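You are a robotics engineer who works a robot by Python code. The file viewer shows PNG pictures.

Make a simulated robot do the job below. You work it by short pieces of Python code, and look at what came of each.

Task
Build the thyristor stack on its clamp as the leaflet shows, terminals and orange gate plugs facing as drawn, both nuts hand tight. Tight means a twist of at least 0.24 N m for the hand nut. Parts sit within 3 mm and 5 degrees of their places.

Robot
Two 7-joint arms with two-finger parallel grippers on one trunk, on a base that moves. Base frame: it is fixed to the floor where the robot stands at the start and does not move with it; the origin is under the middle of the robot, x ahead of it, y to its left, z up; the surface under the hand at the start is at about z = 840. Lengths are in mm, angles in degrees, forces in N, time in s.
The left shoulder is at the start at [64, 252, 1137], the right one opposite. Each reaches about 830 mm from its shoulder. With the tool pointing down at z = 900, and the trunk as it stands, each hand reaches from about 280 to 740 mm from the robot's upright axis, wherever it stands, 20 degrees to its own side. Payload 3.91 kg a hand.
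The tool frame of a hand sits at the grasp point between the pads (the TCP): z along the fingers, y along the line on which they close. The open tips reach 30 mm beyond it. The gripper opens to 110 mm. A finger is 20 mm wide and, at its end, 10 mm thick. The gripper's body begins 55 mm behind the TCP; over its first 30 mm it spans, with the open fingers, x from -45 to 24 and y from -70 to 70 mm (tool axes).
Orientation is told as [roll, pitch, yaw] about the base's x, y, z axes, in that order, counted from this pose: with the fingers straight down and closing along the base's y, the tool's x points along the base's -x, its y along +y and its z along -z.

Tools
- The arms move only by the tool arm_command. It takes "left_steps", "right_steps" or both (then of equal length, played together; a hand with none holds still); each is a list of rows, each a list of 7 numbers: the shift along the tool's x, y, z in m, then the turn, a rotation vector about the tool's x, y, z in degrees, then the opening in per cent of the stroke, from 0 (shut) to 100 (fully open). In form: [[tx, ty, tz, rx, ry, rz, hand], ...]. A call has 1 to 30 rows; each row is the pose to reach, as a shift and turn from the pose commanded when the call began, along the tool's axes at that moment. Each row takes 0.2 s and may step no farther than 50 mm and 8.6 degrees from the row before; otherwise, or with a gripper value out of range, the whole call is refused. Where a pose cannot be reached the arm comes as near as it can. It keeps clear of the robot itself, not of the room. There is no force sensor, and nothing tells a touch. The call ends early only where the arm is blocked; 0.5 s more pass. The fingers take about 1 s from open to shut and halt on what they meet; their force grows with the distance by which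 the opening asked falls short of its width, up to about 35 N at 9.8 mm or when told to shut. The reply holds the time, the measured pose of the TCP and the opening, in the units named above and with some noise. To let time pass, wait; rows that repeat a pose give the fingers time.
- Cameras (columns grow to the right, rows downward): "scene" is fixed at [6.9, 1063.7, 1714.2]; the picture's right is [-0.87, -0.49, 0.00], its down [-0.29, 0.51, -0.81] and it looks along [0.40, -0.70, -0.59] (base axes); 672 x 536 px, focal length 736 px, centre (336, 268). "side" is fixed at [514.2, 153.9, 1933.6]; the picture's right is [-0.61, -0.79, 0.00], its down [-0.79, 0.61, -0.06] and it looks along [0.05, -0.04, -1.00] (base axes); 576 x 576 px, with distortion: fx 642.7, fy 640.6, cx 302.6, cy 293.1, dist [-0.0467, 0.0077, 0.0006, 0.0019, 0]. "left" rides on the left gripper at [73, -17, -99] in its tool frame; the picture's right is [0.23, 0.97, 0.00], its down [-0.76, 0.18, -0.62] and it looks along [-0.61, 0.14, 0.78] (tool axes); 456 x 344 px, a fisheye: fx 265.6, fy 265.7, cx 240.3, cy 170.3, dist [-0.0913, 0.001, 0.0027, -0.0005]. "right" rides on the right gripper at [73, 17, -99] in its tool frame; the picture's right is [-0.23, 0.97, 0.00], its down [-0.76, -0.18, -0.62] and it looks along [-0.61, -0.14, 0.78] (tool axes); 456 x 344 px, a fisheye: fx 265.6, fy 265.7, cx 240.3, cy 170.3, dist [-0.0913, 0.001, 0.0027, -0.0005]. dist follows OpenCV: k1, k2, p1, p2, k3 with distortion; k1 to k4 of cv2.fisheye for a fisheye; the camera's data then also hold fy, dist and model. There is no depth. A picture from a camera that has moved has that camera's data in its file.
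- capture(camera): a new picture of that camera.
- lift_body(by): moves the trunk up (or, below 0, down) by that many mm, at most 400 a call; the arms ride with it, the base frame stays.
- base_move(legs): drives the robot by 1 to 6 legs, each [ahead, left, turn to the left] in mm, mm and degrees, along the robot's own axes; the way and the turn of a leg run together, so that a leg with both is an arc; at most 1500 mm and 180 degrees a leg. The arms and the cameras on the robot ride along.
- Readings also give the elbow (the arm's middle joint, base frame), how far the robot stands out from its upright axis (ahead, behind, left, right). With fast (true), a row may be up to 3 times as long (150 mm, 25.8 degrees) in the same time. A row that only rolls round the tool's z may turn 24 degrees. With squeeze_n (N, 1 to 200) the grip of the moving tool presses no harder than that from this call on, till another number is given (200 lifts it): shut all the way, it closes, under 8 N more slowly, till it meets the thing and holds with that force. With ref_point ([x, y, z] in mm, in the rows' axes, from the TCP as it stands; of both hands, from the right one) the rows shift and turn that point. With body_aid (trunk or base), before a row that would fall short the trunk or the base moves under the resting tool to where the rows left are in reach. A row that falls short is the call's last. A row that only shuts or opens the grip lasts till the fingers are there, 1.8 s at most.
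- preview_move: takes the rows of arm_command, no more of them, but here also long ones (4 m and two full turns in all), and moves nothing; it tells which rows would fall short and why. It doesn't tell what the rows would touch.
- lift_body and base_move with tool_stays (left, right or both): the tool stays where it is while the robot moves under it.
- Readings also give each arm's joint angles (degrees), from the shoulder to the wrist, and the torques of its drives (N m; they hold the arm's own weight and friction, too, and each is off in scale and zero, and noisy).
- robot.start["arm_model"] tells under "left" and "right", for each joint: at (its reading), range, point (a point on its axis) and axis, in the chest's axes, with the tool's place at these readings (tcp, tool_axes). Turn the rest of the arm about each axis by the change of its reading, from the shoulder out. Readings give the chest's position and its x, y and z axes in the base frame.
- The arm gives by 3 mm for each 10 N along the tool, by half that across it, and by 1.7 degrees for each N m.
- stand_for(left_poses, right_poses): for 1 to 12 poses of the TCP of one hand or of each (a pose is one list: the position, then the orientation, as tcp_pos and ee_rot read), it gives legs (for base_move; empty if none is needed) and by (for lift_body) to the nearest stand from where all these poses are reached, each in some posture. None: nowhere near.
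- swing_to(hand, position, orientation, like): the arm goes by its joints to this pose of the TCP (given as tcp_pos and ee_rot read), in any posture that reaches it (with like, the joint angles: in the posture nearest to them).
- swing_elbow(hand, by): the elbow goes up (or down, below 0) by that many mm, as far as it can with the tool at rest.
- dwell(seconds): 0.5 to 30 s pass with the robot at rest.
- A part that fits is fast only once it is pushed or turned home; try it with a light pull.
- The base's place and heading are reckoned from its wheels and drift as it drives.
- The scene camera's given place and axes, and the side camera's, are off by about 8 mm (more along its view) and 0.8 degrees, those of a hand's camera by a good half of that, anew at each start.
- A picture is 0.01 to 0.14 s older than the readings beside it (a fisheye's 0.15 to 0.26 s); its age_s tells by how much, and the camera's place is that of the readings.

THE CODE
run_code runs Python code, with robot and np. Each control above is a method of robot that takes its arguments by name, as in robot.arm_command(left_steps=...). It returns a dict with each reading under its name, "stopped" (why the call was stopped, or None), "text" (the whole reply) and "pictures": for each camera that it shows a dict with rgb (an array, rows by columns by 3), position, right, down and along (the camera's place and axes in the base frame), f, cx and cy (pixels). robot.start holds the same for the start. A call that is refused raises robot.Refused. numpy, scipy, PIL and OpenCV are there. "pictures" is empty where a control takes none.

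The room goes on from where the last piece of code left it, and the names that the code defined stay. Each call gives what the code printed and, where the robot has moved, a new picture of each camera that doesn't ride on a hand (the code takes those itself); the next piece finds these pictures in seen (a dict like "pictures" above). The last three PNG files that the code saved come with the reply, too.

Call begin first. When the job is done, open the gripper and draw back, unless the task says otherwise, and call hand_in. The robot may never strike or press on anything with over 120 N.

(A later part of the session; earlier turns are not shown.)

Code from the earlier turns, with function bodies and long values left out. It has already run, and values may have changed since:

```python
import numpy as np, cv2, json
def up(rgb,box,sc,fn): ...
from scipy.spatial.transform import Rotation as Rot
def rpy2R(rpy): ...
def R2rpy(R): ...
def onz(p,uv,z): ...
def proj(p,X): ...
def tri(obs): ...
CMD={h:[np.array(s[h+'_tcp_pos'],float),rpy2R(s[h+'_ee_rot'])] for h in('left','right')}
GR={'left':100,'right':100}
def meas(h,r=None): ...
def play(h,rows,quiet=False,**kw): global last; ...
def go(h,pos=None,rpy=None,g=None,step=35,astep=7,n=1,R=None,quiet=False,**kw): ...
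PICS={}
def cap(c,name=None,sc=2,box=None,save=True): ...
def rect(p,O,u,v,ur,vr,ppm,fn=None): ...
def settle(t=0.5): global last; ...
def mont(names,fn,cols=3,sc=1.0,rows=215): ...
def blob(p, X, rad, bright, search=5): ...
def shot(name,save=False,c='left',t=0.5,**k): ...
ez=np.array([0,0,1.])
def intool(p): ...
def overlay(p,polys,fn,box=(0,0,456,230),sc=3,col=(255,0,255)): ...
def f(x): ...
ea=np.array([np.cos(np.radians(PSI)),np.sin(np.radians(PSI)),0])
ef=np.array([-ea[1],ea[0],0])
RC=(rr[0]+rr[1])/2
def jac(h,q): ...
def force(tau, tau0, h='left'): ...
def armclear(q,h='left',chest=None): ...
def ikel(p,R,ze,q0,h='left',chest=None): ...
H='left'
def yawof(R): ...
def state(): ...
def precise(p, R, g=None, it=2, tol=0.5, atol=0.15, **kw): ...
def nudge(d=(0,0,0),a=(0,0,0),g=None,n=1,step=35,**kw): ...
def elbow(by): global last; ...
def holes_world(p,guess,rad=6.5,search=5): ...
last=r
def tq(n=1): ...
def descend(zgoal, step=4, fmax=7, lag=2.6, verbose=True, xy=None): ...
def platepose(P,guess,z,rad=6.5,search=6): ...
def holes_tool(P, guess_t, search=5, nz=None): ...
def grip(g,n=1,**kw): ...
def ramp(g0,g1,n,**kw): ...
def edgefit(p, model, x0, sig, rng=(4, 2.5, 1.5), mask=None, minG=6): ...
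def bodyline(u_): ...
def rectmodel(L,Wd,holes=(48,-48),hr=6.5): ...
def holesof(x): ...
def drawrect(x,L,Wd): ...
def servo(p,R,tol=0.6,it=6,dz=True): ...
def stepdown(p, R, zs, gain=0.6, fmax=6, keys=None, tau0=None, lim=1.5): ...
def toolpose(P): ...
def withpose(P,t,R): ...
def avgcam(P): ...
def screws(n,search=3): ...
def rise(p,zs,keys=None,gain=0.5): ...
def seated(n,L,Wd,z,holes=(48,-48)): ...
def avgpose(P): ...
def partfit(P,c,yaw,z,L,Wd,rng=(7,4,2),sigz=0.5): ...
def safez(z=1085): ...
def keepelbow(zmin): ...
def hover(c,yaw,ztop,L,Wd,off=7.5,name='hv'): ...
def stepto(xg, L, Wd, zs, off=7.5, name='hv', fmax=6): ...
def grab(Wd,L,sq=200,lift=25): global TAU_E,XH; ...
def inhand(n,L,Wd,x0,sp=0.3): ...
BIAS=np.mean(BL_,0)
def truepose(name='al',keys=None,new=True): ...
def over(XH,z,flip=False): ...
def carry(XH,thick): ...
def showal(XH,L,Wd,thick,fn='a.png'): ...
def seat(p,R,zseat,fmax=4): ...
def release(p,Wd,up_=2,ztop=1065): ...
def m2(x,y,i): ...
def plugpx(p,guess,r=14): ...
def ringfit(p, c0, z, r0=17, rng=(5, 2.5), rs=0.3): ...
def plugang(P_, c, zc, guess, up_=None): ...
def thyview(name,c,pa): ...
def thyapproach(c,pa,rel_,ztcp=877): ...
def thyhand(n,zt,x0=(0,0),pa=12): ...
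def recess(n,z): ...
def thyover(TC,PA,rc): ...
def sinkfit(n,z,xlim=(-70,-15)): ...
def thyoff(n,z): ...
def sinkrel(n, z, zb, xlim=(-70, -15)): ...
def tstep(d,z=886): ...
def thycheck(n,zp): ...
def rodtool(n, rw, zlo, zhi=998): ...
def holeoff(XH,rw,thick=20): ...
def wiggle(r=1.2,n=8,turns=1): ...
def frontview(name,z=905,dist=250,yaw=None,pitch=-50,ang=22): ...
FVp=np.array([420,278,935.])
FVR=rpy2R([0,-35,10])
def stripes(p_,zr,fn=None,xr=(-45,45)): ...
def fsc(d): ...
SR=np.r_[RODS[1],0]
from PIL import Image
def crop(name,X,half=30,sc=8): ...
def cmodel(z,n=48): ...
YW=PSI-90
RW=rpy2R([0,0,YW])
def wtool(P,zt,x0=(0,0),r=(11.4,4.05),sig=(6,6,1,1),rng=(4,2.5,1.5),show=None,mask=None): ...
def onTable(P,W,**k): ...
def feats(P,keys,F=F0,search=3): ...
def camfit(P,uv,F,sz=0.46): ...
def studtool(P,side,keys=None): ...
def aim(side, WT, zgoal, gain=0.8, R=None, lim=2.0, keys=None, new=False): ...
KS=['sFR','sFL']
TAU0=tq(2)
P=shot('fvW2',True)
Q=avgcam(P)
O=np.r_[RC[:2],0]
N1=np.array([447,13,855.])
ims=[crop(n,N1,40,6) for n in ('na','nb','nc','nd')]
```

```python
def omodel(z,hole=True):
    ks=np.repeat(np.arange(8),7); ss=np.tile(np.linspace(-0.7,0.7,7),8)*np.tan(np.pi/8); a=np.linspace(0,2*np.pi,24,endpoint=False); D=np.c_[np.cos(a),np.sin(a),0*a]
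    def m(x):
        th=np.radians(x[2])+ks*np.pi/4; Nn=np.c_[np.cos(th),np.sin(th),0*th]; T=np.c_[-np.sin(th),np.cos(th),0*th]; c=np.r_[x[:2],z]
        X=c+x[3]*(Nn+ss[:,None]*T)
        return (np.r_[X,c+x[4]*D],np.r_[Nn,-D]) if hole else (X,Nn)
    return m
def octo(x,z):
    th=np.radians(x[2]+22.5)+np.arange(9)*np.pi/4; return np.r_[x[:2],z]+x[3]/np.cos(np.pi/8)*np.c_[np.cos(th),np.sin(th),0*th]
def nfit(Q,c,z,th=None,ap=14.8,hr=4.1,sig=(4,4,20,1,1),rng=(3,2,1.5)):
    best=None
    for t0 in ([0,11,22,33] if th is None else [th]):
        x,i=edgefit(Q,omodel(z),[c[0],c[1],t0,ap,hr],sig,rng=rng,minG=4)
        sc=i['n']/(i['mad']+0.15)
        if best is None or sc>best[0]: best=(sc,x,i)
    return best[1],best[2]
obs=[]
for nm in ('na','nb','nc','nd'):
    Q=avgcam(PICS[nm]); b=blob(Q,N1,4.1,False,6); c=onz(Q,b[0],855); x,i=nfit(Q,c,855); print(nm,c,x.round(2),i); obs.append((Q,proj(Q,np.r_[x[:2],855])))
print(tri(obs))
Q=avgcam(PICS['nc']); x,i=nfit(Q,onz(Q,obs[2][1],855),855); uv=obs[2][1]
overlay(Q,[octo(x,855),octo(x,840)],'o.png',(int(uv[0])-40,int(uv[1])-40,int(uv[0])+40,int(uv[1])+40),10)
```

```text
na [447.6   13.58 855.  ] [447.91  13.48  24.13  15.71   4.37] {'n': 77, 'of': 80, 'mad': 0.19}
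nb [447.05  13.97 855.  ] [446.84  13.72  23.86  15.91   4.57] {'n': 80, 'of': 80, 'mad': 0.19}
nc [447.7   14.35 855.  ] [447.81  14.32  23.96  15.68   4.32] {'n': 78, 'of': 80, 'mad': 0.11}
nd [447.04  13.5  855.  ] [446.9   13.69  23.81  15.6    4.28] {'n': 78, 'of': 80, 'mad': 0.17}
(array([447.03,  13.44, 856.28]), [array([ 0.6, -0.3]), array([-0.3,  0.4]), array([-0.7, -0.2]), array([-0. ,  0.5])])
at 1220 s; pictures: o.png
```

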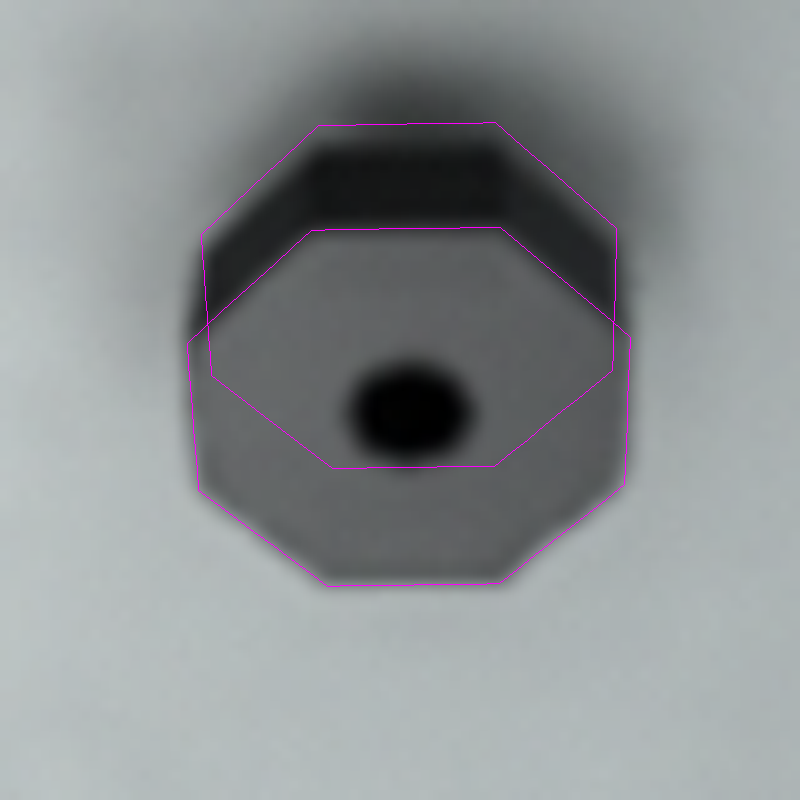

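```python
N1=np.array([447.1,13.5,856.1]); RN=rpy2R([0,0,23.9])
def ntool(P,zt,x0=(0,0),th=0,show=None,ap=15.6,sig=(4,4,10,1,1),rng=(3,2,1.5)):
    Q=intool(P); x,i=nfit(Q,x0,zt,th,ap,4.3,sig,rng)
    if show:
        uv=proj(Q,np.r_[x[:2],zt]); b=(int(uv[0])-55,int(uv[1])-50,int(uv[0])+55,int(uv[1])+45)
        a=np.linspace(0,2*np.pi,40); overlay(Q,[octo(x,zt),np.r_[x[:2],zt]+x[4]*np.c_[np.cos(a),np.sin(a),0*a]],show,b,7)
    return x,i
def nOnTable(P,W,**k):
    t,Rm=avgpose(P); w=Rm.T@(W-t); x,i=ntool(P,w[2],w[:2],**k); return x,w[2],i,t+Rm@np.r_[x[:2],w[2]]
go(H,(N1[0],N1[1],920),R=RN,g=42,quiet=True)
precise((N1[0],N1[1],896),RN); P=shot('hv'); x,zt,i,w=nOnTable(P,N1); print(x,zt,i,w); state()
assert np.abs(x[:2]).max()<3
tau0=tq(); ZO=[]
for zg in (886,879,873.8):
    d=RN@np.r_[x[:2],0]*0.8; z=avgpose(P)[0][2] if not ZO else CMD[H][0][2]+np.mean(ZO)
    nudge((d[0],d[1],zg-z),step=4,n=2); P=shot('hv'); ZO.append(avgpose(P)[0][2]-CMD[H][0][2]); x,zt,i,w=nOnTable(P,N1,show='o.png'); print(x,zt,i,w,avgpose(P)[0],np.round(ZO,2),last['left_ee_rot'],force(tq(),tau0).round(1))
```

```text
at [447.7  12.9 897.3] [0.0, -0.1, 23.9] miss [ 0.6 -0.6  1.3] w 46.2
[ 0.04  1.26 -0.54 15.57  4.35] 40.83083358754126 {'n': 75, 'of': 80, 'mad': 0.12} [446.98  13.29 856.1 ]
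clr 132 elbow [329.8, 292.7, 1134.0] chest z 1249.3
[-0.77  0.08 -0.94 15.7   4.33] 29.77995676937129 {'n': 80, 'of': 80, 'mad': 0.19} [447.33  13.95 856.1 ] [446.7   13.56 885.88] [-1.11] [0.0, -0.1, 23.9] [ 1.1 -0.2 -0.5  0.   0.2 -0. ]
[ 0.   -0.22 -0.69 15.56  4.37] 22.855617250261606 {'n': 79, 'of': 80, 'mad': 0.18} [447.76  13.52 856.1 ] [447.65  13.7  878.96] [-1.11 -1.15] [0.0, -0.1, 23.9] [ 0.7 -0.7 -0.1  0.2  0.1  0. ]
[ 0.09  0.94 -0.87 15.71  4.37] 18.045898800953754 {'n': 79, 'of': 80, 'mad': 0.14} [447.24  13.98 856.1 ] [447.69  13.16 874.15] [-1.11 -1.15 -0.78] [0.0, -0.1, 23.9] [ 0.9 -0.8 -0.2  0.1  0.2 -0. ]
at 1232 s; pictures: scene, side, o.png
```

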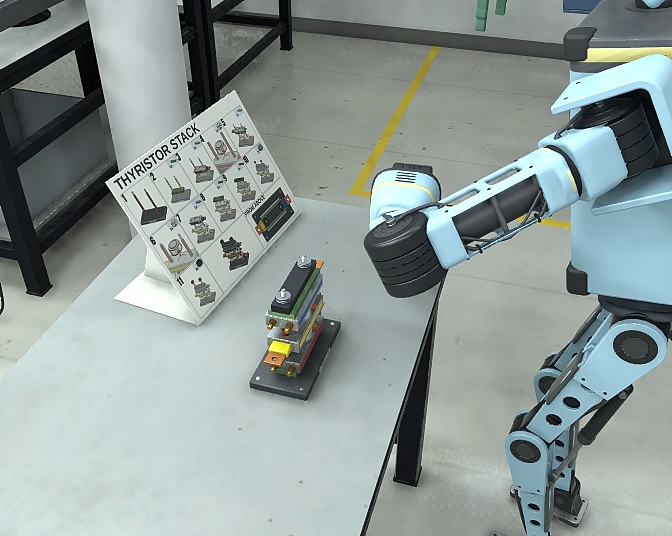

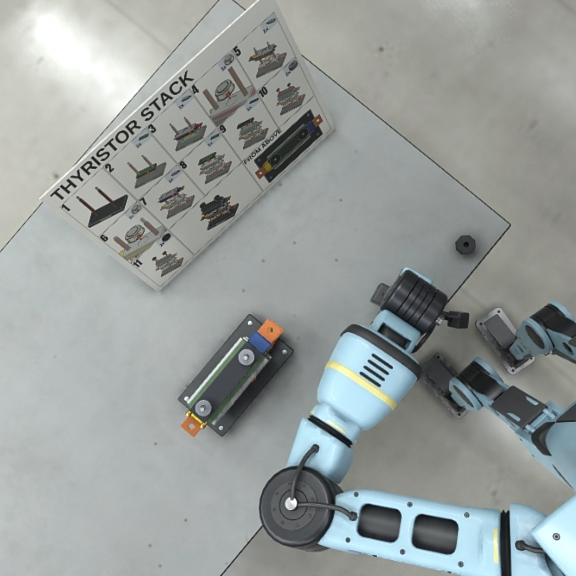

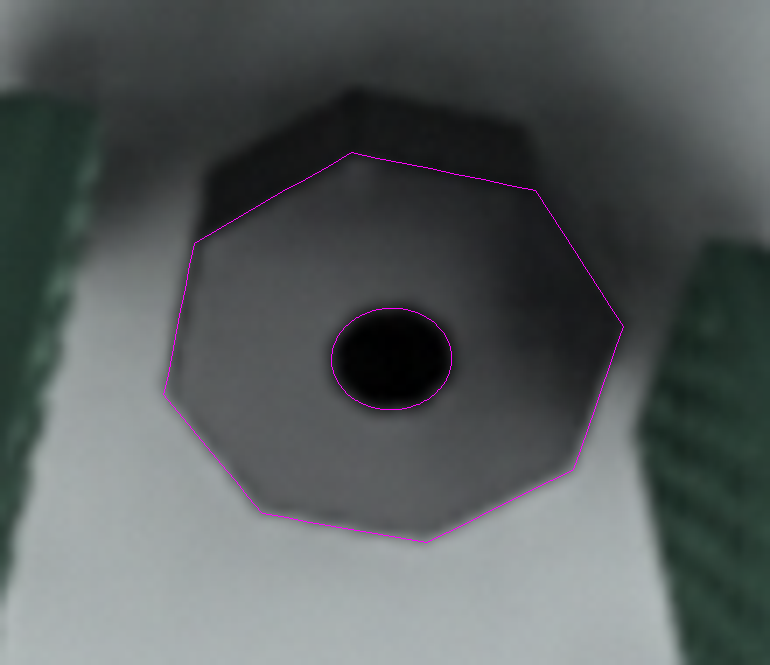

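```python
ramp(GR[H],26,6,squeeze_n=200); grip(0,3); P=shot('held0'); print('w',last['left_grip_width'],avgpose(P)[0],force(tq(),tau0).round(1))
ZN=CMD[H][0][2]+np.mean(ZO)-856.1; print(ZN, ntool(P,ZN))
nudge((0,0,25),step=7); P=shot('held',True); print('w',last['left_grip_width']); x,i=ntool(P,ZN,show='o.png'); print(x,i)
NT=np.r_[x[:2],ZN]
```

```text
width 30.8 [448.   13.5 874.8] [0.0, -0.1, 23.9]
width 30.5 [448.   13.5 874.8] [0.0, -0.1, 23.9]
w 30.5 [447.75  13.14 874.15] [ 0.3 -0.1 -0.3  0.   0.1 -0. ]
17.81541111153092 (array([ 0.12,  0.24, -0.17, 15.45,  4.33]), {'n': 72, 'of': 80, 'mad': 0.23})
w 30.5
[ 0.46  0.17 -1.42 15.75  4.48] {'n': 73, 'of': 80, 'mad': 0.21}
at 1238 s; pictures: scene, side, held.png, o.png
```

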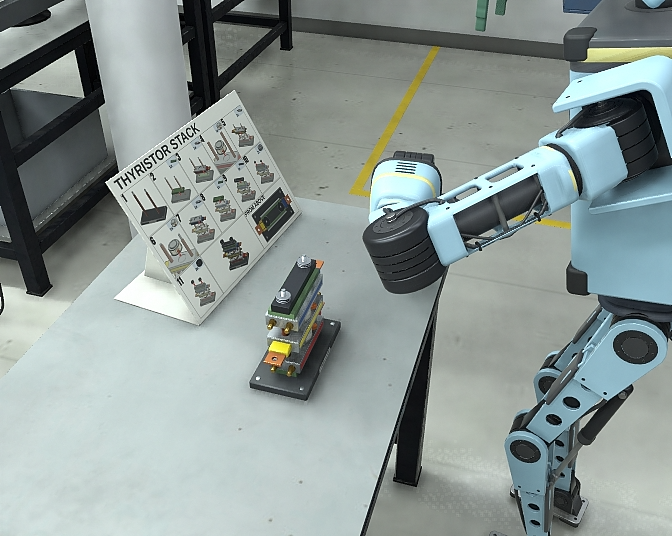

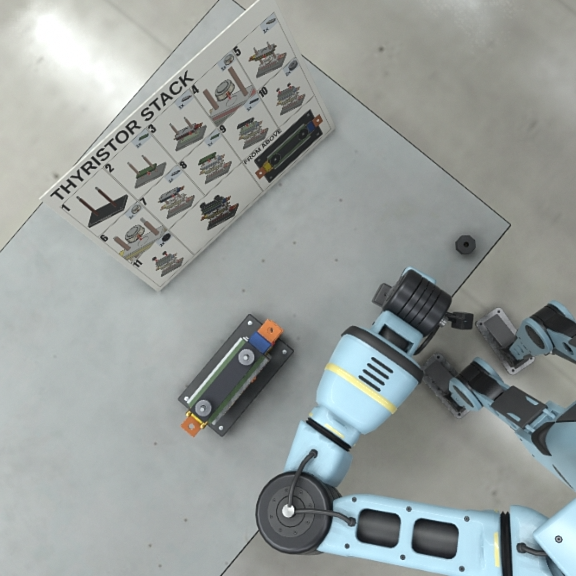

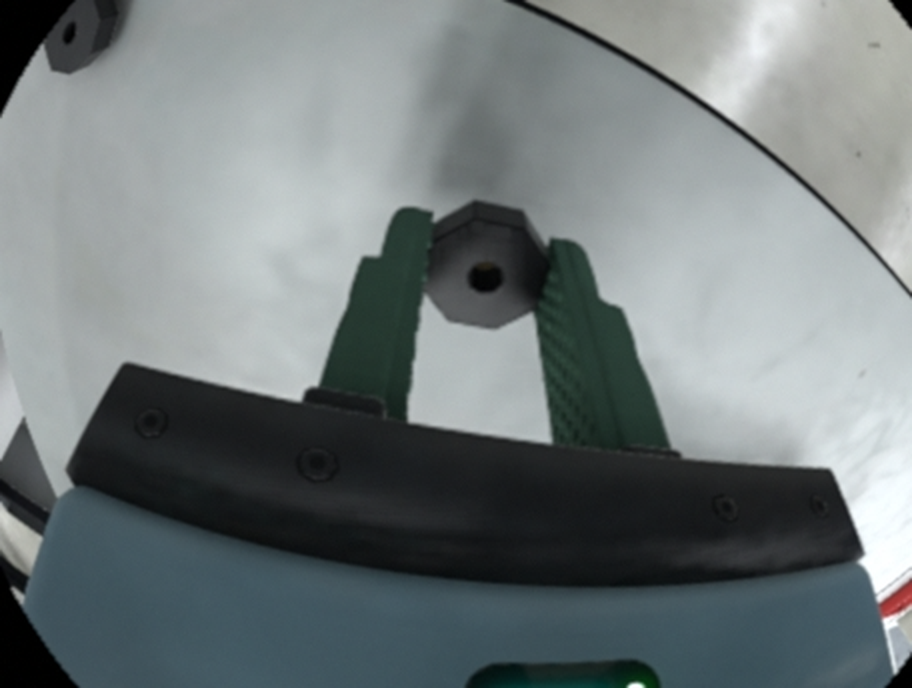

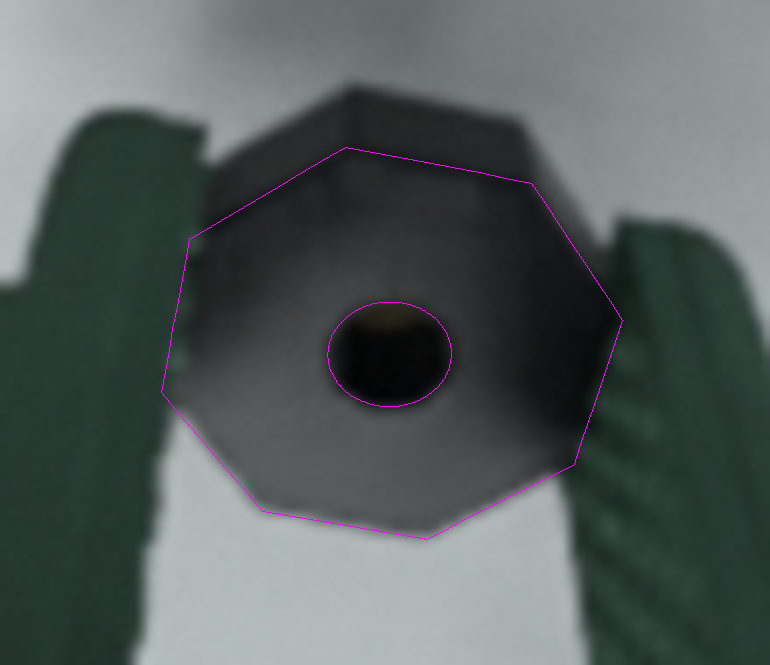

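```python
NT=np.array([0.3,0.2,17.8])
go(H,(447,13,1000),R=RN,quiet=True,step=30); go(H,(450,60,1088),R=RW,quiet=True,step=30); state()
go(H,(SR[0],SR[1],1088),R=RW,quiet=True,step=30); settle(); state()
precise((SR[0]-BIAS[0],SR[1]-BIAS[1],1078),RW)
YAW=YW
def roll(dy,dz=0,dxy=(0,0),step=15,n=1,g=None,**kw):
    # turn about the vertical by dy degrees (plus = to the left seen from above) with a shift
    global YAW
    p0,R0_=CMD[H]; k=max(int(np.ceil(abs(dy)/step)),1); g=GR[H] if g is None else g; d=np.r_[dxy,dz]
    rows=[(p0+d*(j+1)/k,Rot.from_rotvec([0,0,np.radians(dy)*(j+1)/k]).as_matrix()@R0_,g) for j in range(k)]
    rows+=[rows[-1]]*(n-1); r=play(H,rows,True,**kw); YAW+=dy; return r
def rd(tag=''):
    q=np.array(last['left_joint angles']); ta=np.array(last['left_joint torques']); p,Rm=meas(H); F=force(ta,TAU0)
    e=np.degrees(Rot.from_matrix(Rm@CMD[H][1].T).as_rotvec())
    print(tag,'yaw',round(YAW,1),'q7',q[6].round(1),'t7',ta[6].round(3),'p',p.round(1),'p-cmd',(p-CMD[H][0]).round(1),'rot err',e.round(1),'F',F[:3].round(1),'w',last['left_grip_width'],'q',q[:6].round(0))
    return ta[6],F,e
TAU0=tq(2); rd()
for k in range(6):
    r=roll(48,step=8); settle(); rd()
    if r['stopped']: break
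for k in range(6):
    r=roll(-48,step=8); rd('mv'); settle(); rd()
    if r['stopped']: break
```

```text
clr 218 elbow [312.7, 330.1, 1220.5] chest z 1247.9
clr 190 elbow [251.6, 362.1, 1226.5] chest z 1247.9
at [ 527.1  244.7 1080.8] [0.0, 0.0, 12.3] miss [-0.88 -0.22  2.8 ] w 30.5
 yaw 12.8 q7 -138.6 t7 0.06 p [ 525.6  244.3 1079.9] p-cmd [-0.4 -3.6 -1.9] rot err [-0.2  0.1  0.1] F [-0.4  0.1 -0.1] w 30.5 q [ 88.  74. -69. 104. -92.  98.]
 yaw 60.8 q7 -90.7 t7 0.03 p [ 527.   244.  1081.1] p-cmd [ 1.  -3.9 -0.7] rot err [-0.3  0.1 -0. ] F [0.4 0.2 0. ] w 30.5 q [ 89.  73. -70. 103. -92.  98.]
 yaw 108.8 q7 -42.8 t7 0.05 p [ 525.9  245.4 1081.4] p-cmd [-0.1 -2.5 -0.4] rot err [-0.2 -0.  -0. ] F [-0.5  0.4 -0.5] w 30.5 q [ 89.  74. -71. 103. -92.  98.]
 yaw 156.8 q7 5.2 t7 0.02 p [ 525.   245.1 1079.6] p-cmd [-1.  -2.8 -2.2] rot err [-0.1 -0.   0.1] F [-0.   0.1 -0. ] w 30.5 q [ 88.  74. -70. 103. -92.  98.]
 yaw 204.8 q7 53.2 t7 0.02 p [ 525.8  244.1 1080.2] p-cmd [-0.2 -3.8 -1.6] rot err [-0.1 -0.2  0.1] F [-1.4  0.6 -0.2] w 30.5 q [ 88.  74. -71. 103. -92.  98.]
 yaw 252.8 q7 101.0 t7 0.03 p [ 526.3  243.6 1080.4] p-cmd [ 0.3 -4.3 -1.4] rot err [-0.1  0.2 -0.1] F [-1.1  0.7 -0.3] w 30.5 q [ 87.  73. -69. 103. -92.  98.]
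 yaw 300.8 q7 149.2 t7 0.03 p [ 526.3  245.1 1080. ] p-cmd [ 0.3 -2.8 -1.8] rot err [ 0.   0.1 -0. ] F [-1.5  1.1 -0.3] w 30.5 q [ 89.  74. -71. 104. -92.  98.]
mv yaw 252.8 q7 101.4 t7 0.07 p [ 527.3  245.1 1081.7] p-cmd [ 1.3 -2.8 -0.1] rot err [-0.1  0.3  0.3] F [-0.9  0.5 -0.4] w 30.5 q [ 88.  74. -69. 103. -92.  99.]
 yaw 252.8 q7 101.4 t7 0.13 p [ 527.4  245.1 1081.6] p-cmd [ 1.4 -2.8 -0.2] rot err [-0.1  0.3  0.2] F [-0.3  0.7  0.1] w 30.5 q [ 88.  74. -69. 103. -92.  99.]
mv yaw 204.8 q7 53.3 t7 0.12 p [ 526.6  245.8 1079.9] p-cmd [ 0.6 -2.1 -1.9] rot err [-0.2  0.3  0.3] F [ 0.5  1.4 -0.3] w 30.5 q [ 90.  74. -72. 103. -91.  98.]
 yaw 204.8 q7 53.5 t7 0.13 p [ 526.5  245.9 1079.9] p-cmd [ 0.5 -2.  -1.9] rot err [-0.2  0.3  0.4] F [-1.2  0.8 -0.4] w 30.5 q [ 90.  74. -72. 103. -91.  98.]
mv yaw 156.8 q7 5.1 t7 0.06 p [ 526.9  245.8 1080.4] p-cmd [ 0.9 -2.1 -1.4] rot err [ 0.2  0.2 -0.1] F [-0.9  0.8 -0.6] w 30.5 q [ 89.  73. -70. 103. -92.  99.]
 yaw 156.8 q7 5.3 t7 0.1 p [ 526.9  245.8 1080.3] p-cmd [ 0.9 -2.1 -1.5] rot err [0.1 0.2 0.1] F [-0.4  0.4  0.3] w 30.5 q [ 89.  73. -70. 103. -92.  99.]
mv yaw 108.8 q7 -42.5 t7 0.12 p [ 526.3  245.2 1080.7] p-cmd [ 0.3 -2.7 -1.1] rot err [-0.   0.1  0.1] F [-2.1  0.7 -0.3] w 30.5 q [ 90.  74. -71. 103. -92.  98.]
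 yaw 108.8 q7 -42.3 t7 0.12 p [ 526.3  245.3 1080.7] p-cmd [ 0.3 -2.6 -1.1] rot err [-0.1  0.1  0.3] F [-0.7  1.4 -0.2] w 30.5 q [ 90.  73. -71. 103. -91.  98.]
mv yaw 60.8 q7 -90.7 t7 0.1 p [ 527.1  243.9 1080.9] p-cmd [ 1.1 -4.  -0.9] rot err [ 0.1  0.1 -0.1] F [0.4 0.  0.5] w 30.5 q [ 89.  73. -70. 103. -92.  99.]
 yaw 60.8 q7 -90.5 t7 0.11 p [ 526.8  244.2 1080.8] p-cmd [ 0.8 -3.7 -1. ] rot err [ 0.1  0.1 -0. ] F [0.4 0.7 0.1] w 30.5 q [ 89.  73. -70. 103. -92.  99.]
mv yaw 12.8 q7 -138.7 t7 0.07 p [ 526.6  245.2 1080.4] p-cmd [ 0.6 -2.7 -1.4] rot err [ 0.1  0.1 -0.1] F [-1.6  0.1 -1.1] w 30.5 q [ 90.  74. -72. 104. -92.  98.]
 yaw 12.8 q7 -138.5 t7 0.11 p [ 526.6  245.4 1080.6] p-cmd [ 0.6 -2.5 -1.2] rot err [ 0.   0.1 -0. ] F [-0.4  0.7 -0.1] w 30.5 q [ 90.  74. -72. 104. -92.  98.]
at 1271 s; pictures: scene, side
```

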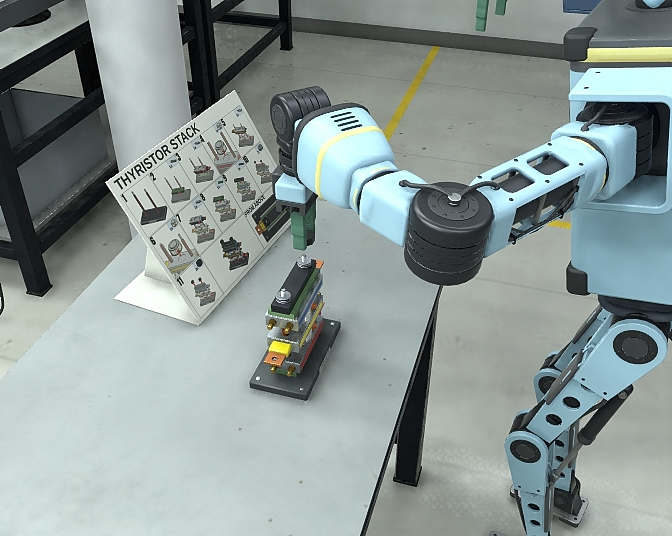

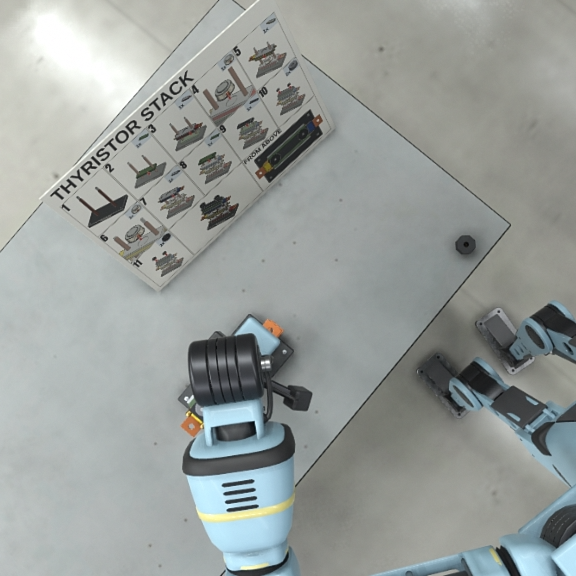

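```python
shot('al'); print(ntool(PICS['al'],NT[2],show='o.png')); TAU0=tq(2)
for zg in (48,42,39,37,35.5): s,F=aim('R',NT,zg,keys=KS,gain=0.7)
up(PICS['al']['rgb'],(190,70,300,180),8,'m.png')
```

```text
(array([ 0.12,  0.27,  0.07, 15.39,  4.39]), {'n': 77, 'of': 80, 'mad': 0.21})
stud in tool [ 0.33  0.3  48.8 ] err [0.03 0.1 ] z 1071.8 cmd [ 527.3  247.4 1072.9] ['sFR', 'sFL'] [ 0.14 -0.05 -0.16  0.04] F [1.2 0.3 0.5] [-0.07  0.23  0.01] [0.2, -0.2, 12.3]
stud in tool [-0.56  0.89 42.17] err [-0.86  0.69] z 1065.2 cmd [ 527.2  247.5 1066.1] ['sFR', 'sFL'] [ 0.11  0.1  -0.11 -0.15] F [1.2 0.1 0. ] [-0.03  0.23 -0.01] [0.1, 0.3, 12.9]
stud in tool [ 0.97 -0.33 38.17] err [ 0.67 -0.53] z 1061.2 cmd [ 527.7  248.1 1062.9] ['sFR', 'sFL'] [ 0.09  0.   -0.06 -0.01] F [ 0.9 -0.  -0.2] [-0.01  0.19  0.02] [-0.2, 0.0, 13.0]
stud in tool [ 0.28  0.19 36.5 ] err [-0.02 -0.01] z 1059.5 cmd [ 527.3  247.6 1061.8] ['sFR', 'sFL'] [ 0.09  0.12 -0.08 -0.11] F [ 0.6 -0.2 -0. ] [0.02 0.13 0.02] [-0.2, 0.0, 13.0]
stud in tool [ 0.42  0.1  35.8 ] err [ 0.12 -0.1 ] z 1058.8 cmd [ 527.3  247.6 1060.8] ['sFR', 'sFL'] [ 0.14 -0.05 -0.15 -0.03] F [ 1.5 -0.2 -0. ] [0.01 0.29 0.  ] [-0.2, 0.0, 13.0]
at 1281 s; pictures: scene, side, o.png, m.png
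```

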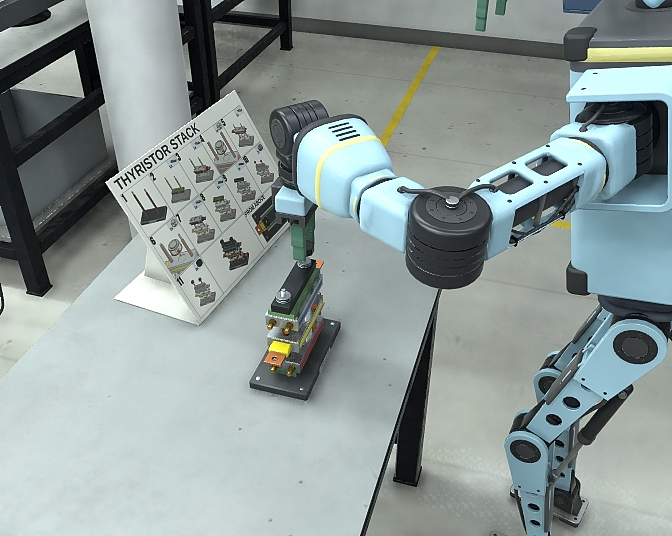

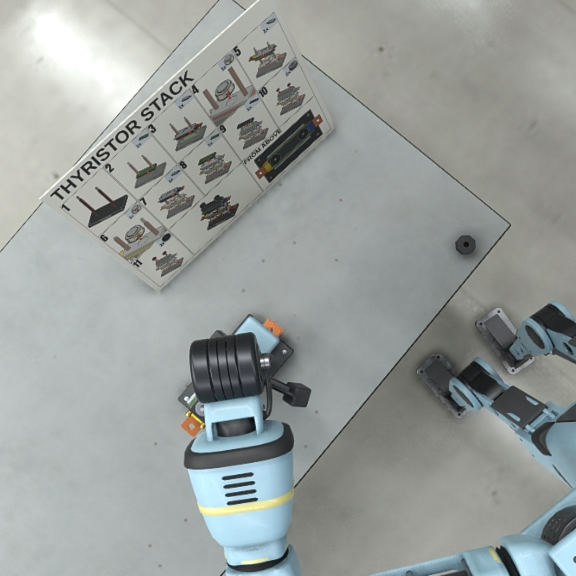

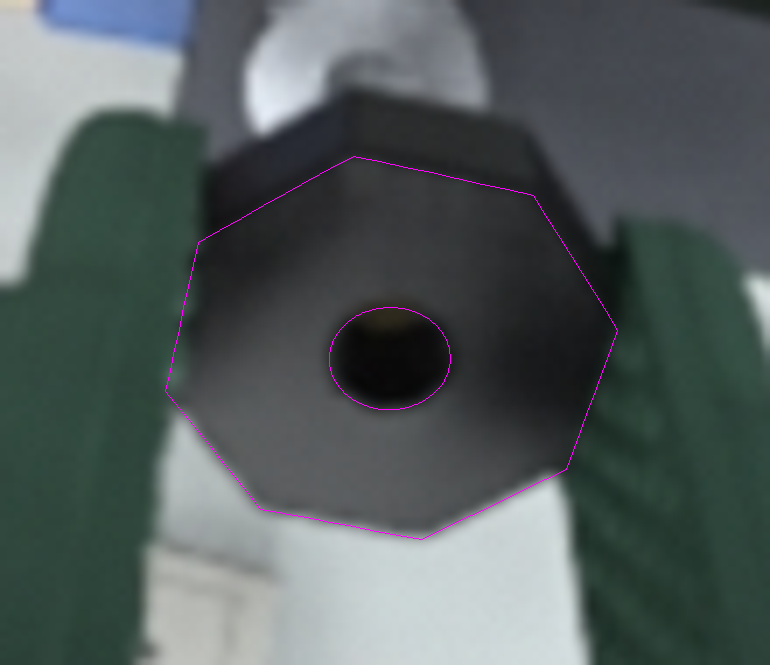

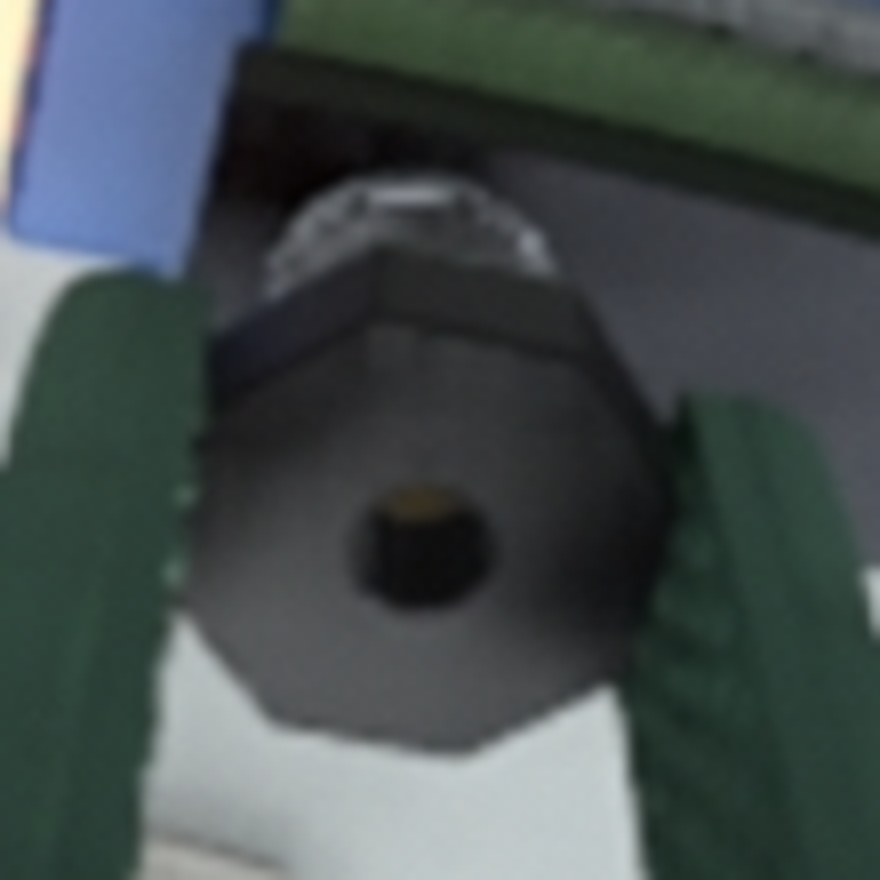

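```python
NT=np.array([0.15,0.25,17.8]); TAU0=tq(3)
for zg in (34.5,33.2,32,31,30,29,28,27,26,25,24,23,22):
    s,F=aim('R',NT,min(zg,s[2]-0.8),keys=KS,gain=0.35)
    if F[2]>3: print('CONTACT'); break
print(ntool(PICS['al'],NT[2],show='o.png'))
```

```text
stud in tool [-0.6   0.24 34.68] err [-0.75 -0.01] z 1057.7 cmd [ 527.3  247.5 1059.5] ['sFR', 'sFL'] [ 0.21  0.06 -0.18 -0.02] F [-0.1  0.4  0.2] [-0.04 -0.    0.01] [-0.2, 0.0, 13.0]
stud in tool [-0.25  0.05 33.24] err [-0.4 -0.2] z 1056.2 cmd [ 527.5  247.6 1058. ] ['sFR', 'sFL'] [ 0.08  0.03 -0.09  0.  ] F [0.4 0.4 0.5] [-0.05  0.05 -0.02] [-0.2, 0.0, 13.0]
stud in tool [ 0.08 -0.1  31.54] err [-0.07 -0.35] z 1054.5 cmd [ 527.7  247.6 1056.7] ['sFR', 'sFL'] [ 0.07 -0.03 -0.06  0.05] F [ 0.7 -0.  -0.1] [ 0.05  0.09 -0.  ] [-0.2, 0.0, 13.0]
stud in tool [ 0.32  0.36 30.67] err [0.17 0.11] z 1053.7 cmd [ 527.7  247.4 1055.9] ['sFR', 'sFL'] [ 0.18  0.09 -0.19 -0.12] F [0.3 1.3 0.2] [0.1  0.15 0.01] [-0.1, 0.0, 12.3]
stud in tool [ 0.2   0.24 30.2 ] err [ 0.05 -0.01] z 1053.2 cmd [ 527.7  247.5 1055.1] ['sFR', 'sFL'] [ 0.12  0.03 -0.12 -0.02] F [1.8 1.8 0.5] [ 0.02 -0.05 -0.01] [0.0, -0.1, 12.8]
stud in tool [ 0.02  0.   29.14] err [-0.13 -0.25] z 1052.1 cmd [ 527.6  247.5 1053.9] ['sFR', 'sFL'] [ 0.08 -0.01 -0.08  0.04] F [ 1.  -0.3  0.3] [0.1  0.15 0.01] [0.0, -0.2, 12.9]
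stud in tool [ 0.19  0.01 28.43] err [ 0.04 -0.24] z 1051.4 cmd [ 527.7  247.4 1052.8] ['sFR', 'sFL'] [ 0.21  0.05 -0.24 -0.03] F [0.3 0.7 0.1] [ 0.08 -0.08 -0.01] [0.0, -0.2, 12.9]
stud in tool [ 0.52 -0.35 26.76] err [ 0.37 -0.6 ] z 1049.8 cmd [ 527.7  247.3 1051.4] ['sFR', 'sFL'] [ 0.12  0.01 -0.09  0.01] F [-0.1  2.2  0.8] [0.06 0.2  0.02] [0.0, -0.1, 12.5]
stud in tool [ 0.52 -0.32 26.78] err [ 0.37 -0.57] z 1049.8 cmd [ 527.6  247.1 1050.6] ['sFR', 'sFL'] [ 0.11  0.   -0.08  0.01] F [0.1 2.5 3.1] [0.07 0.3  0.04] [0.0, -0.1, 12.5]
CONTACT
(array([ 0.14,  0.24,  0.2 , 15.36,  4.49]), {'n': 77, 'of': 80, 'mad': 0.19})
at 1296 s; pictures: scene, side, o.png
```

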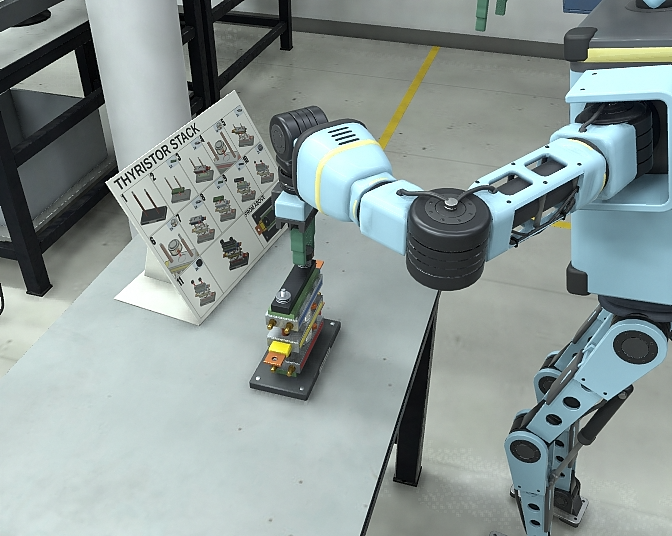

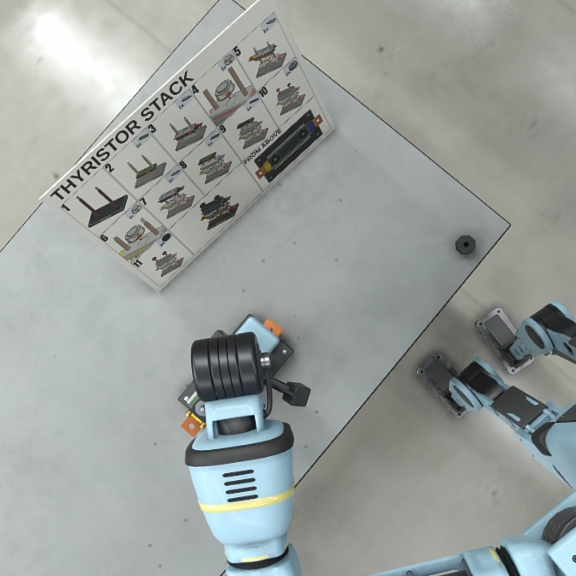

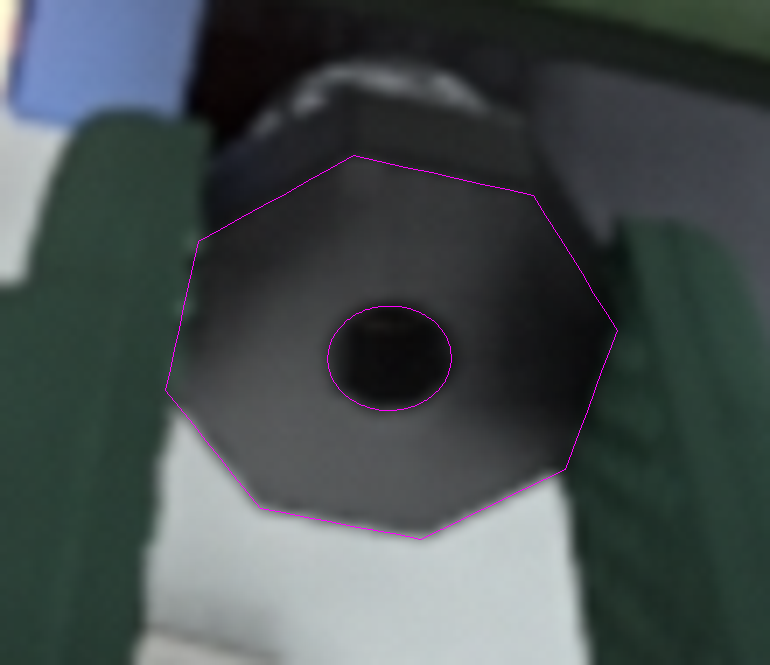

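```python
YAW=yawof(CMD[H][1]) if False else R2rpy(CMD[H][1])[2]; print(YAW,R2rpy(CMD[H][1]))
nudge((0,0.1,0.3)); rd()
for k in range(6):
    r=roll(48,step=8); settle(); t7,F,e=rd()
    if r['stopped'] or abs(t7-0.07)>0.2 or np.abs(F[:3]).max()>10: print('check'); break
```

```text
12.70888134470925 [-0.06 -0.09 12.71]
 yaw 12.7 q7 -138.9 t7 0.05 p [ 527.2  244.9 1050.6] p-cmd [-0.4 -2.3 -0.3] rot err [ 0.1  0.  -0.2] F [-1.5  2.2  2.7] w 30.5 q [ 86.  74. -73. 103. -94.  94.]
 yaw 60.7 q7 -90.4 t7 0.03 p [ 527.3  245.1 1049.3] p-cmd [-0.3 -2.1 -1.6] rot err [-0.  -0.   0.1] F [ 1.1 -0.6  0.5] w 30.7 q [ 84.  74. -70. 103. -94.  94.]
 yaw 108.7 q7 -43.1 t7 0.97 p [ 528.3  244.  1049.7] p-cmd [ 0.7 -3.2 -1.2] rot err [ 0.  -0.  -0.7] F [1.3 0.5 3. ] w 30.7 q [ 86.  74. -72. 104. -94.  94.]
check
at 1301 s; pictures: scene, side
```

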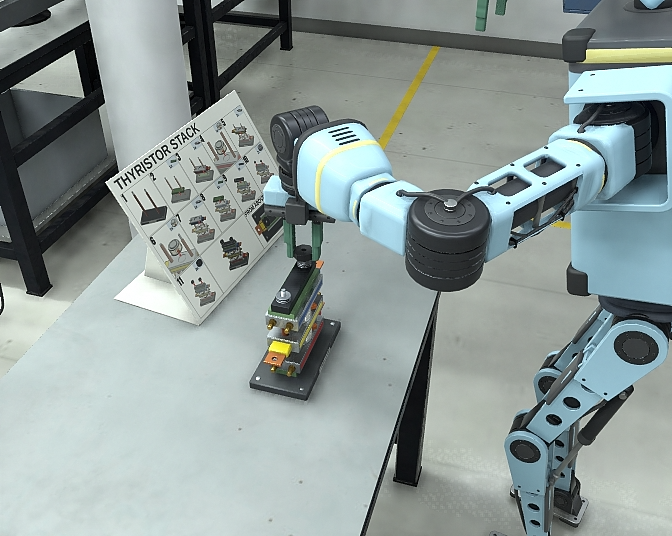

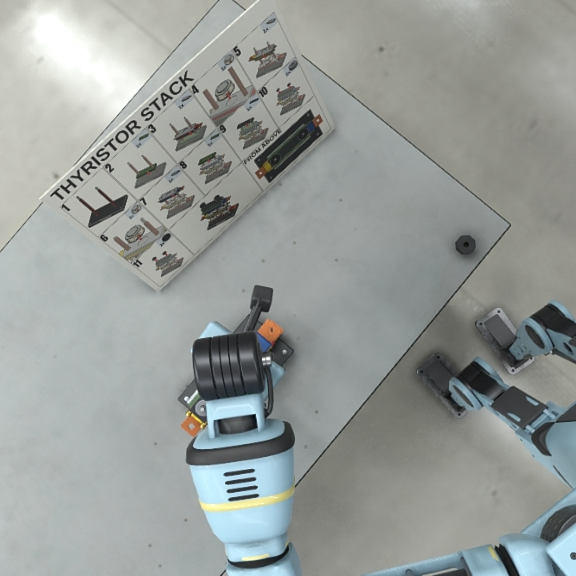

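```python
P=cap('left','bk'); PICS['bk']=P; print(ntool(P,NT[2],show='o.png',sig=(4,4,30,1,1)))
for k in range(4):
    r=roll(-2.5,step=8); settle(); t7,F,e=rd()
    if t7<0.2: break
P=shot('bk2',True); print(ntool(P,NT[2],sig=(4,4,30,1,1)))
up(cap('scene')['rgb'],(260,220,350,330),8,'m.png')
```

```text
(array([-1.01,  0.14,  2.05, 15.09,  4.48]), {'n': 77, 'of': 80, 'mad': 0.27})
 yaw 106.2 q7 -43.8 t7 0.06 p [ 528.2  244.  1049.7] p-cmd [ 0.6 -3.2 -1.2] rot err [ 0.  -0.1  0.9] F [3.7 1.  0.9] w 30.7 q [ 86.  74. -72. 104. -94.  94.]
(array([-1.16,  0.04,  2.47, 15.3 ,  4.49]), {'n': 77, 'of': 80, 'mad': 0.24})
at 1303 s; pictures: scene, side, o.png, bk2.png, m.png
```

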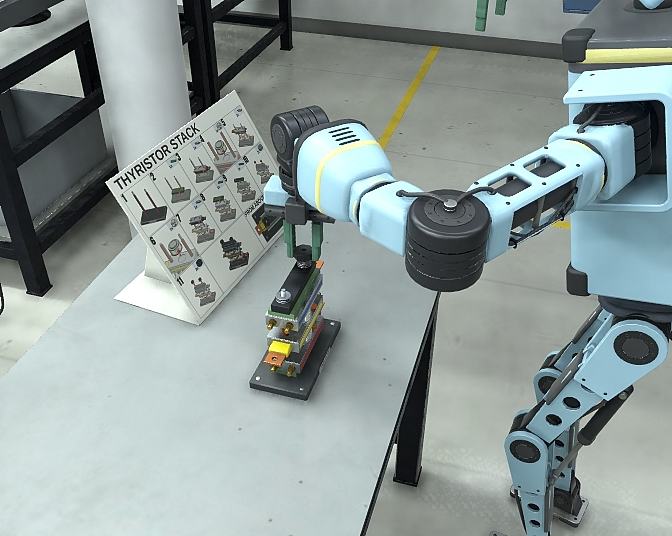

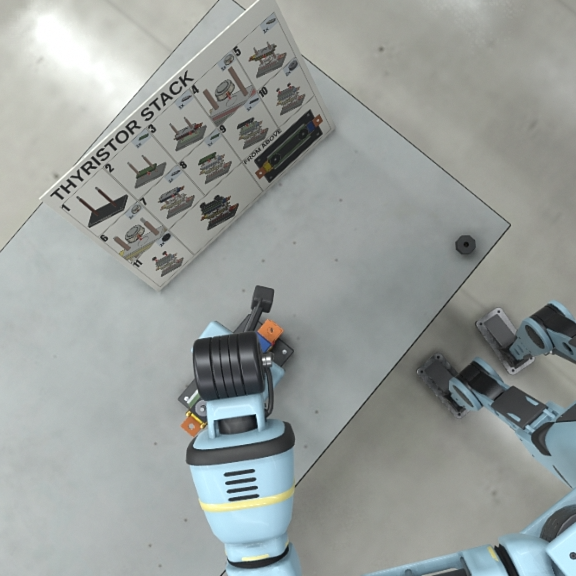

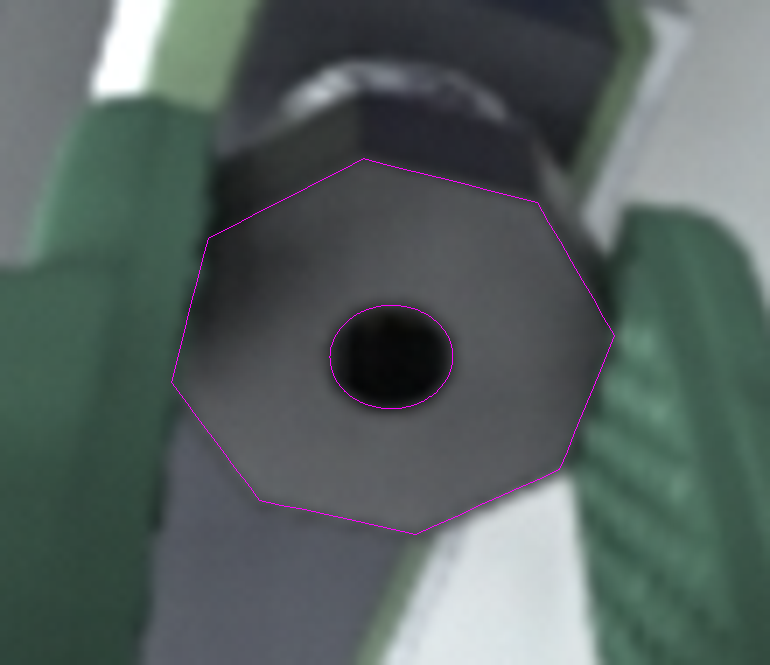

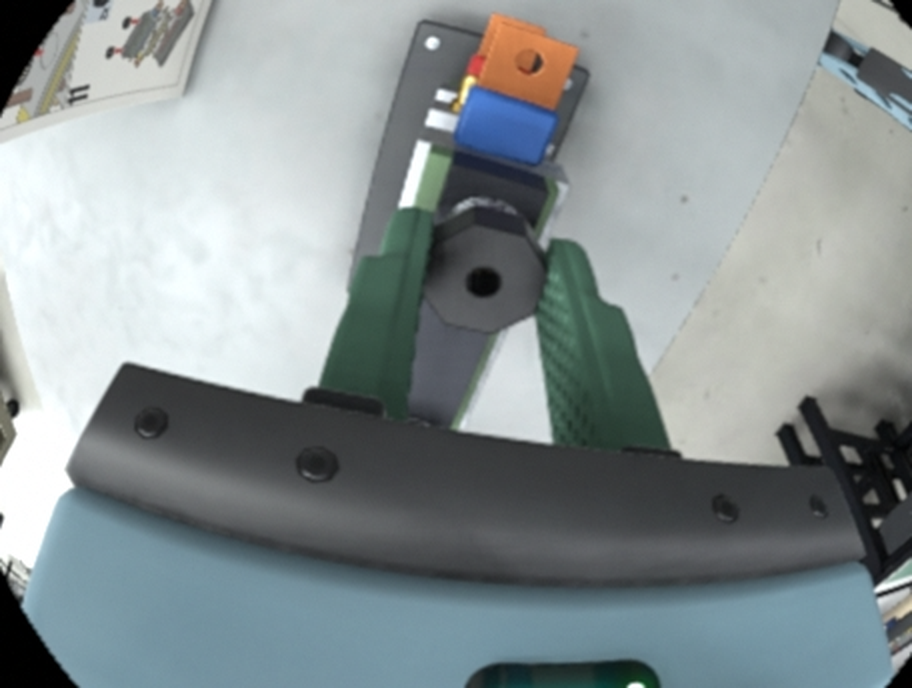

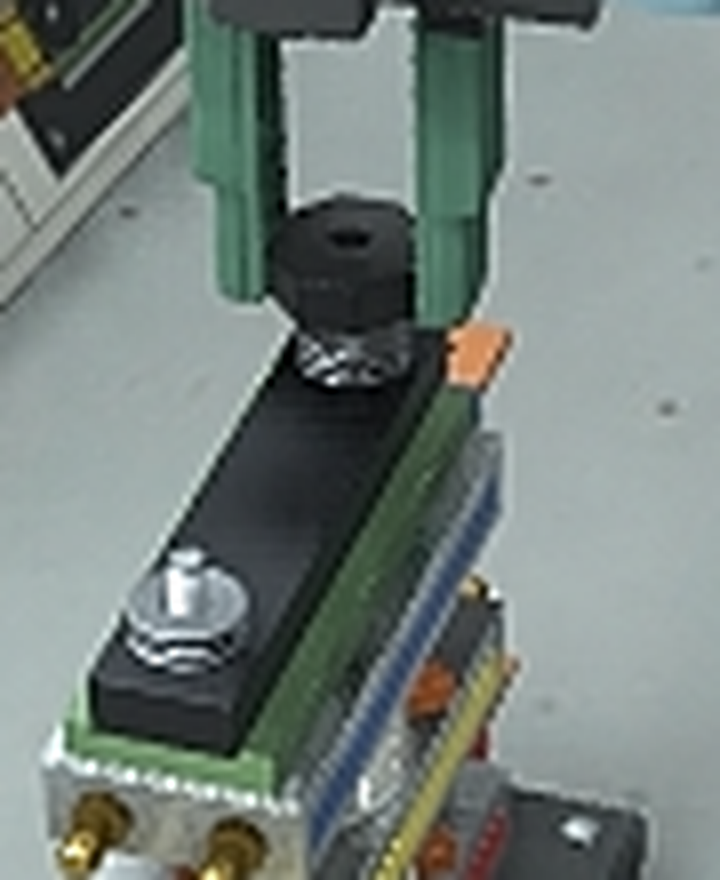

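```python
ramp(26,42,6); P=shot('n1a'); rd(); x,i=ntool(P,NT[2],show='o.png',sig=(4,4,30,1,1)); print(x,i)
def nworld(P,x,zt): t,Rm=avgpose(P); return t+Rm@np.r_[x[:2],zt]
print(nworld(P,x,NT[2]))
roll(90,step=15); P=shot('n1b'); rd(); x,i=ntool(P,NT[2],sig=(4,4,30,1,1)); print(x,i,nworld(P,x,NT[2]))
roll(90,step=15); P=shot('n1c'); rd(); x,i=ntool(P,NT[2],sig=(4,4,30,1,1)); print(x,i,nworld(P,x,NT[2]))
mont(['n1a','n1b','n1c'],'m.png',2,2)
```

```text
width 46.1 [ 527.3  243.7 1049. ] [0.3, -0.1, 106.3]
 yaw 106.2 q7 -44.8 t7 0.09 p [ 527.3  243.7 1049. ] p-cmd [-0.3 -3.5 -1.9] rot err [-0.1  0.3  0.1] F [ 0.7 -0.2  0.5] w 46.1 q [ 86.  74. -72. 104. -93.  94.]
[-1.42 -0.87  0.41 15.56  4.48] {'n': 72, 'of': 80, 'mad': 0.3}
[ 527.53  244.81 1031.73]
 yaw 196.2 q7 45.0 t7 0.02 p [ 528.9  244.2 1049. ] p-cmd [ 1.3 -3.  -1.9] rot err [-0.1 -0.  -0. ] F [ 0.7 -0.7  0.6] w 46.1 q [ 85.  73. -71. 103. -94.  94.]
[-0.06 -0.6   1.26 15.57  4.57] {'n': 74, 'of': 80, 'mad': 0.25} [ 527.75  244.36 1031.44]
 yaw 286.2 q7 134.9 t7 0.02 p [ 528.5  244.  1048.9] p-cmd [ 0.9 -3.2 -2. ] rot err [-0.2  0.1  0.1] F [ 2.4 -1.5  0.6] w 46.1 q [ 83.  73. -69. 103. -94.  94.]
[ 1.18  0.91  0.89 15.78  4.42] {'n': 71, 'of': 80, 'mad': 0.21} [ 528.51  244.92 1031.56]
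at 1309 s; pictures: scene, side, o.png, m.png
```

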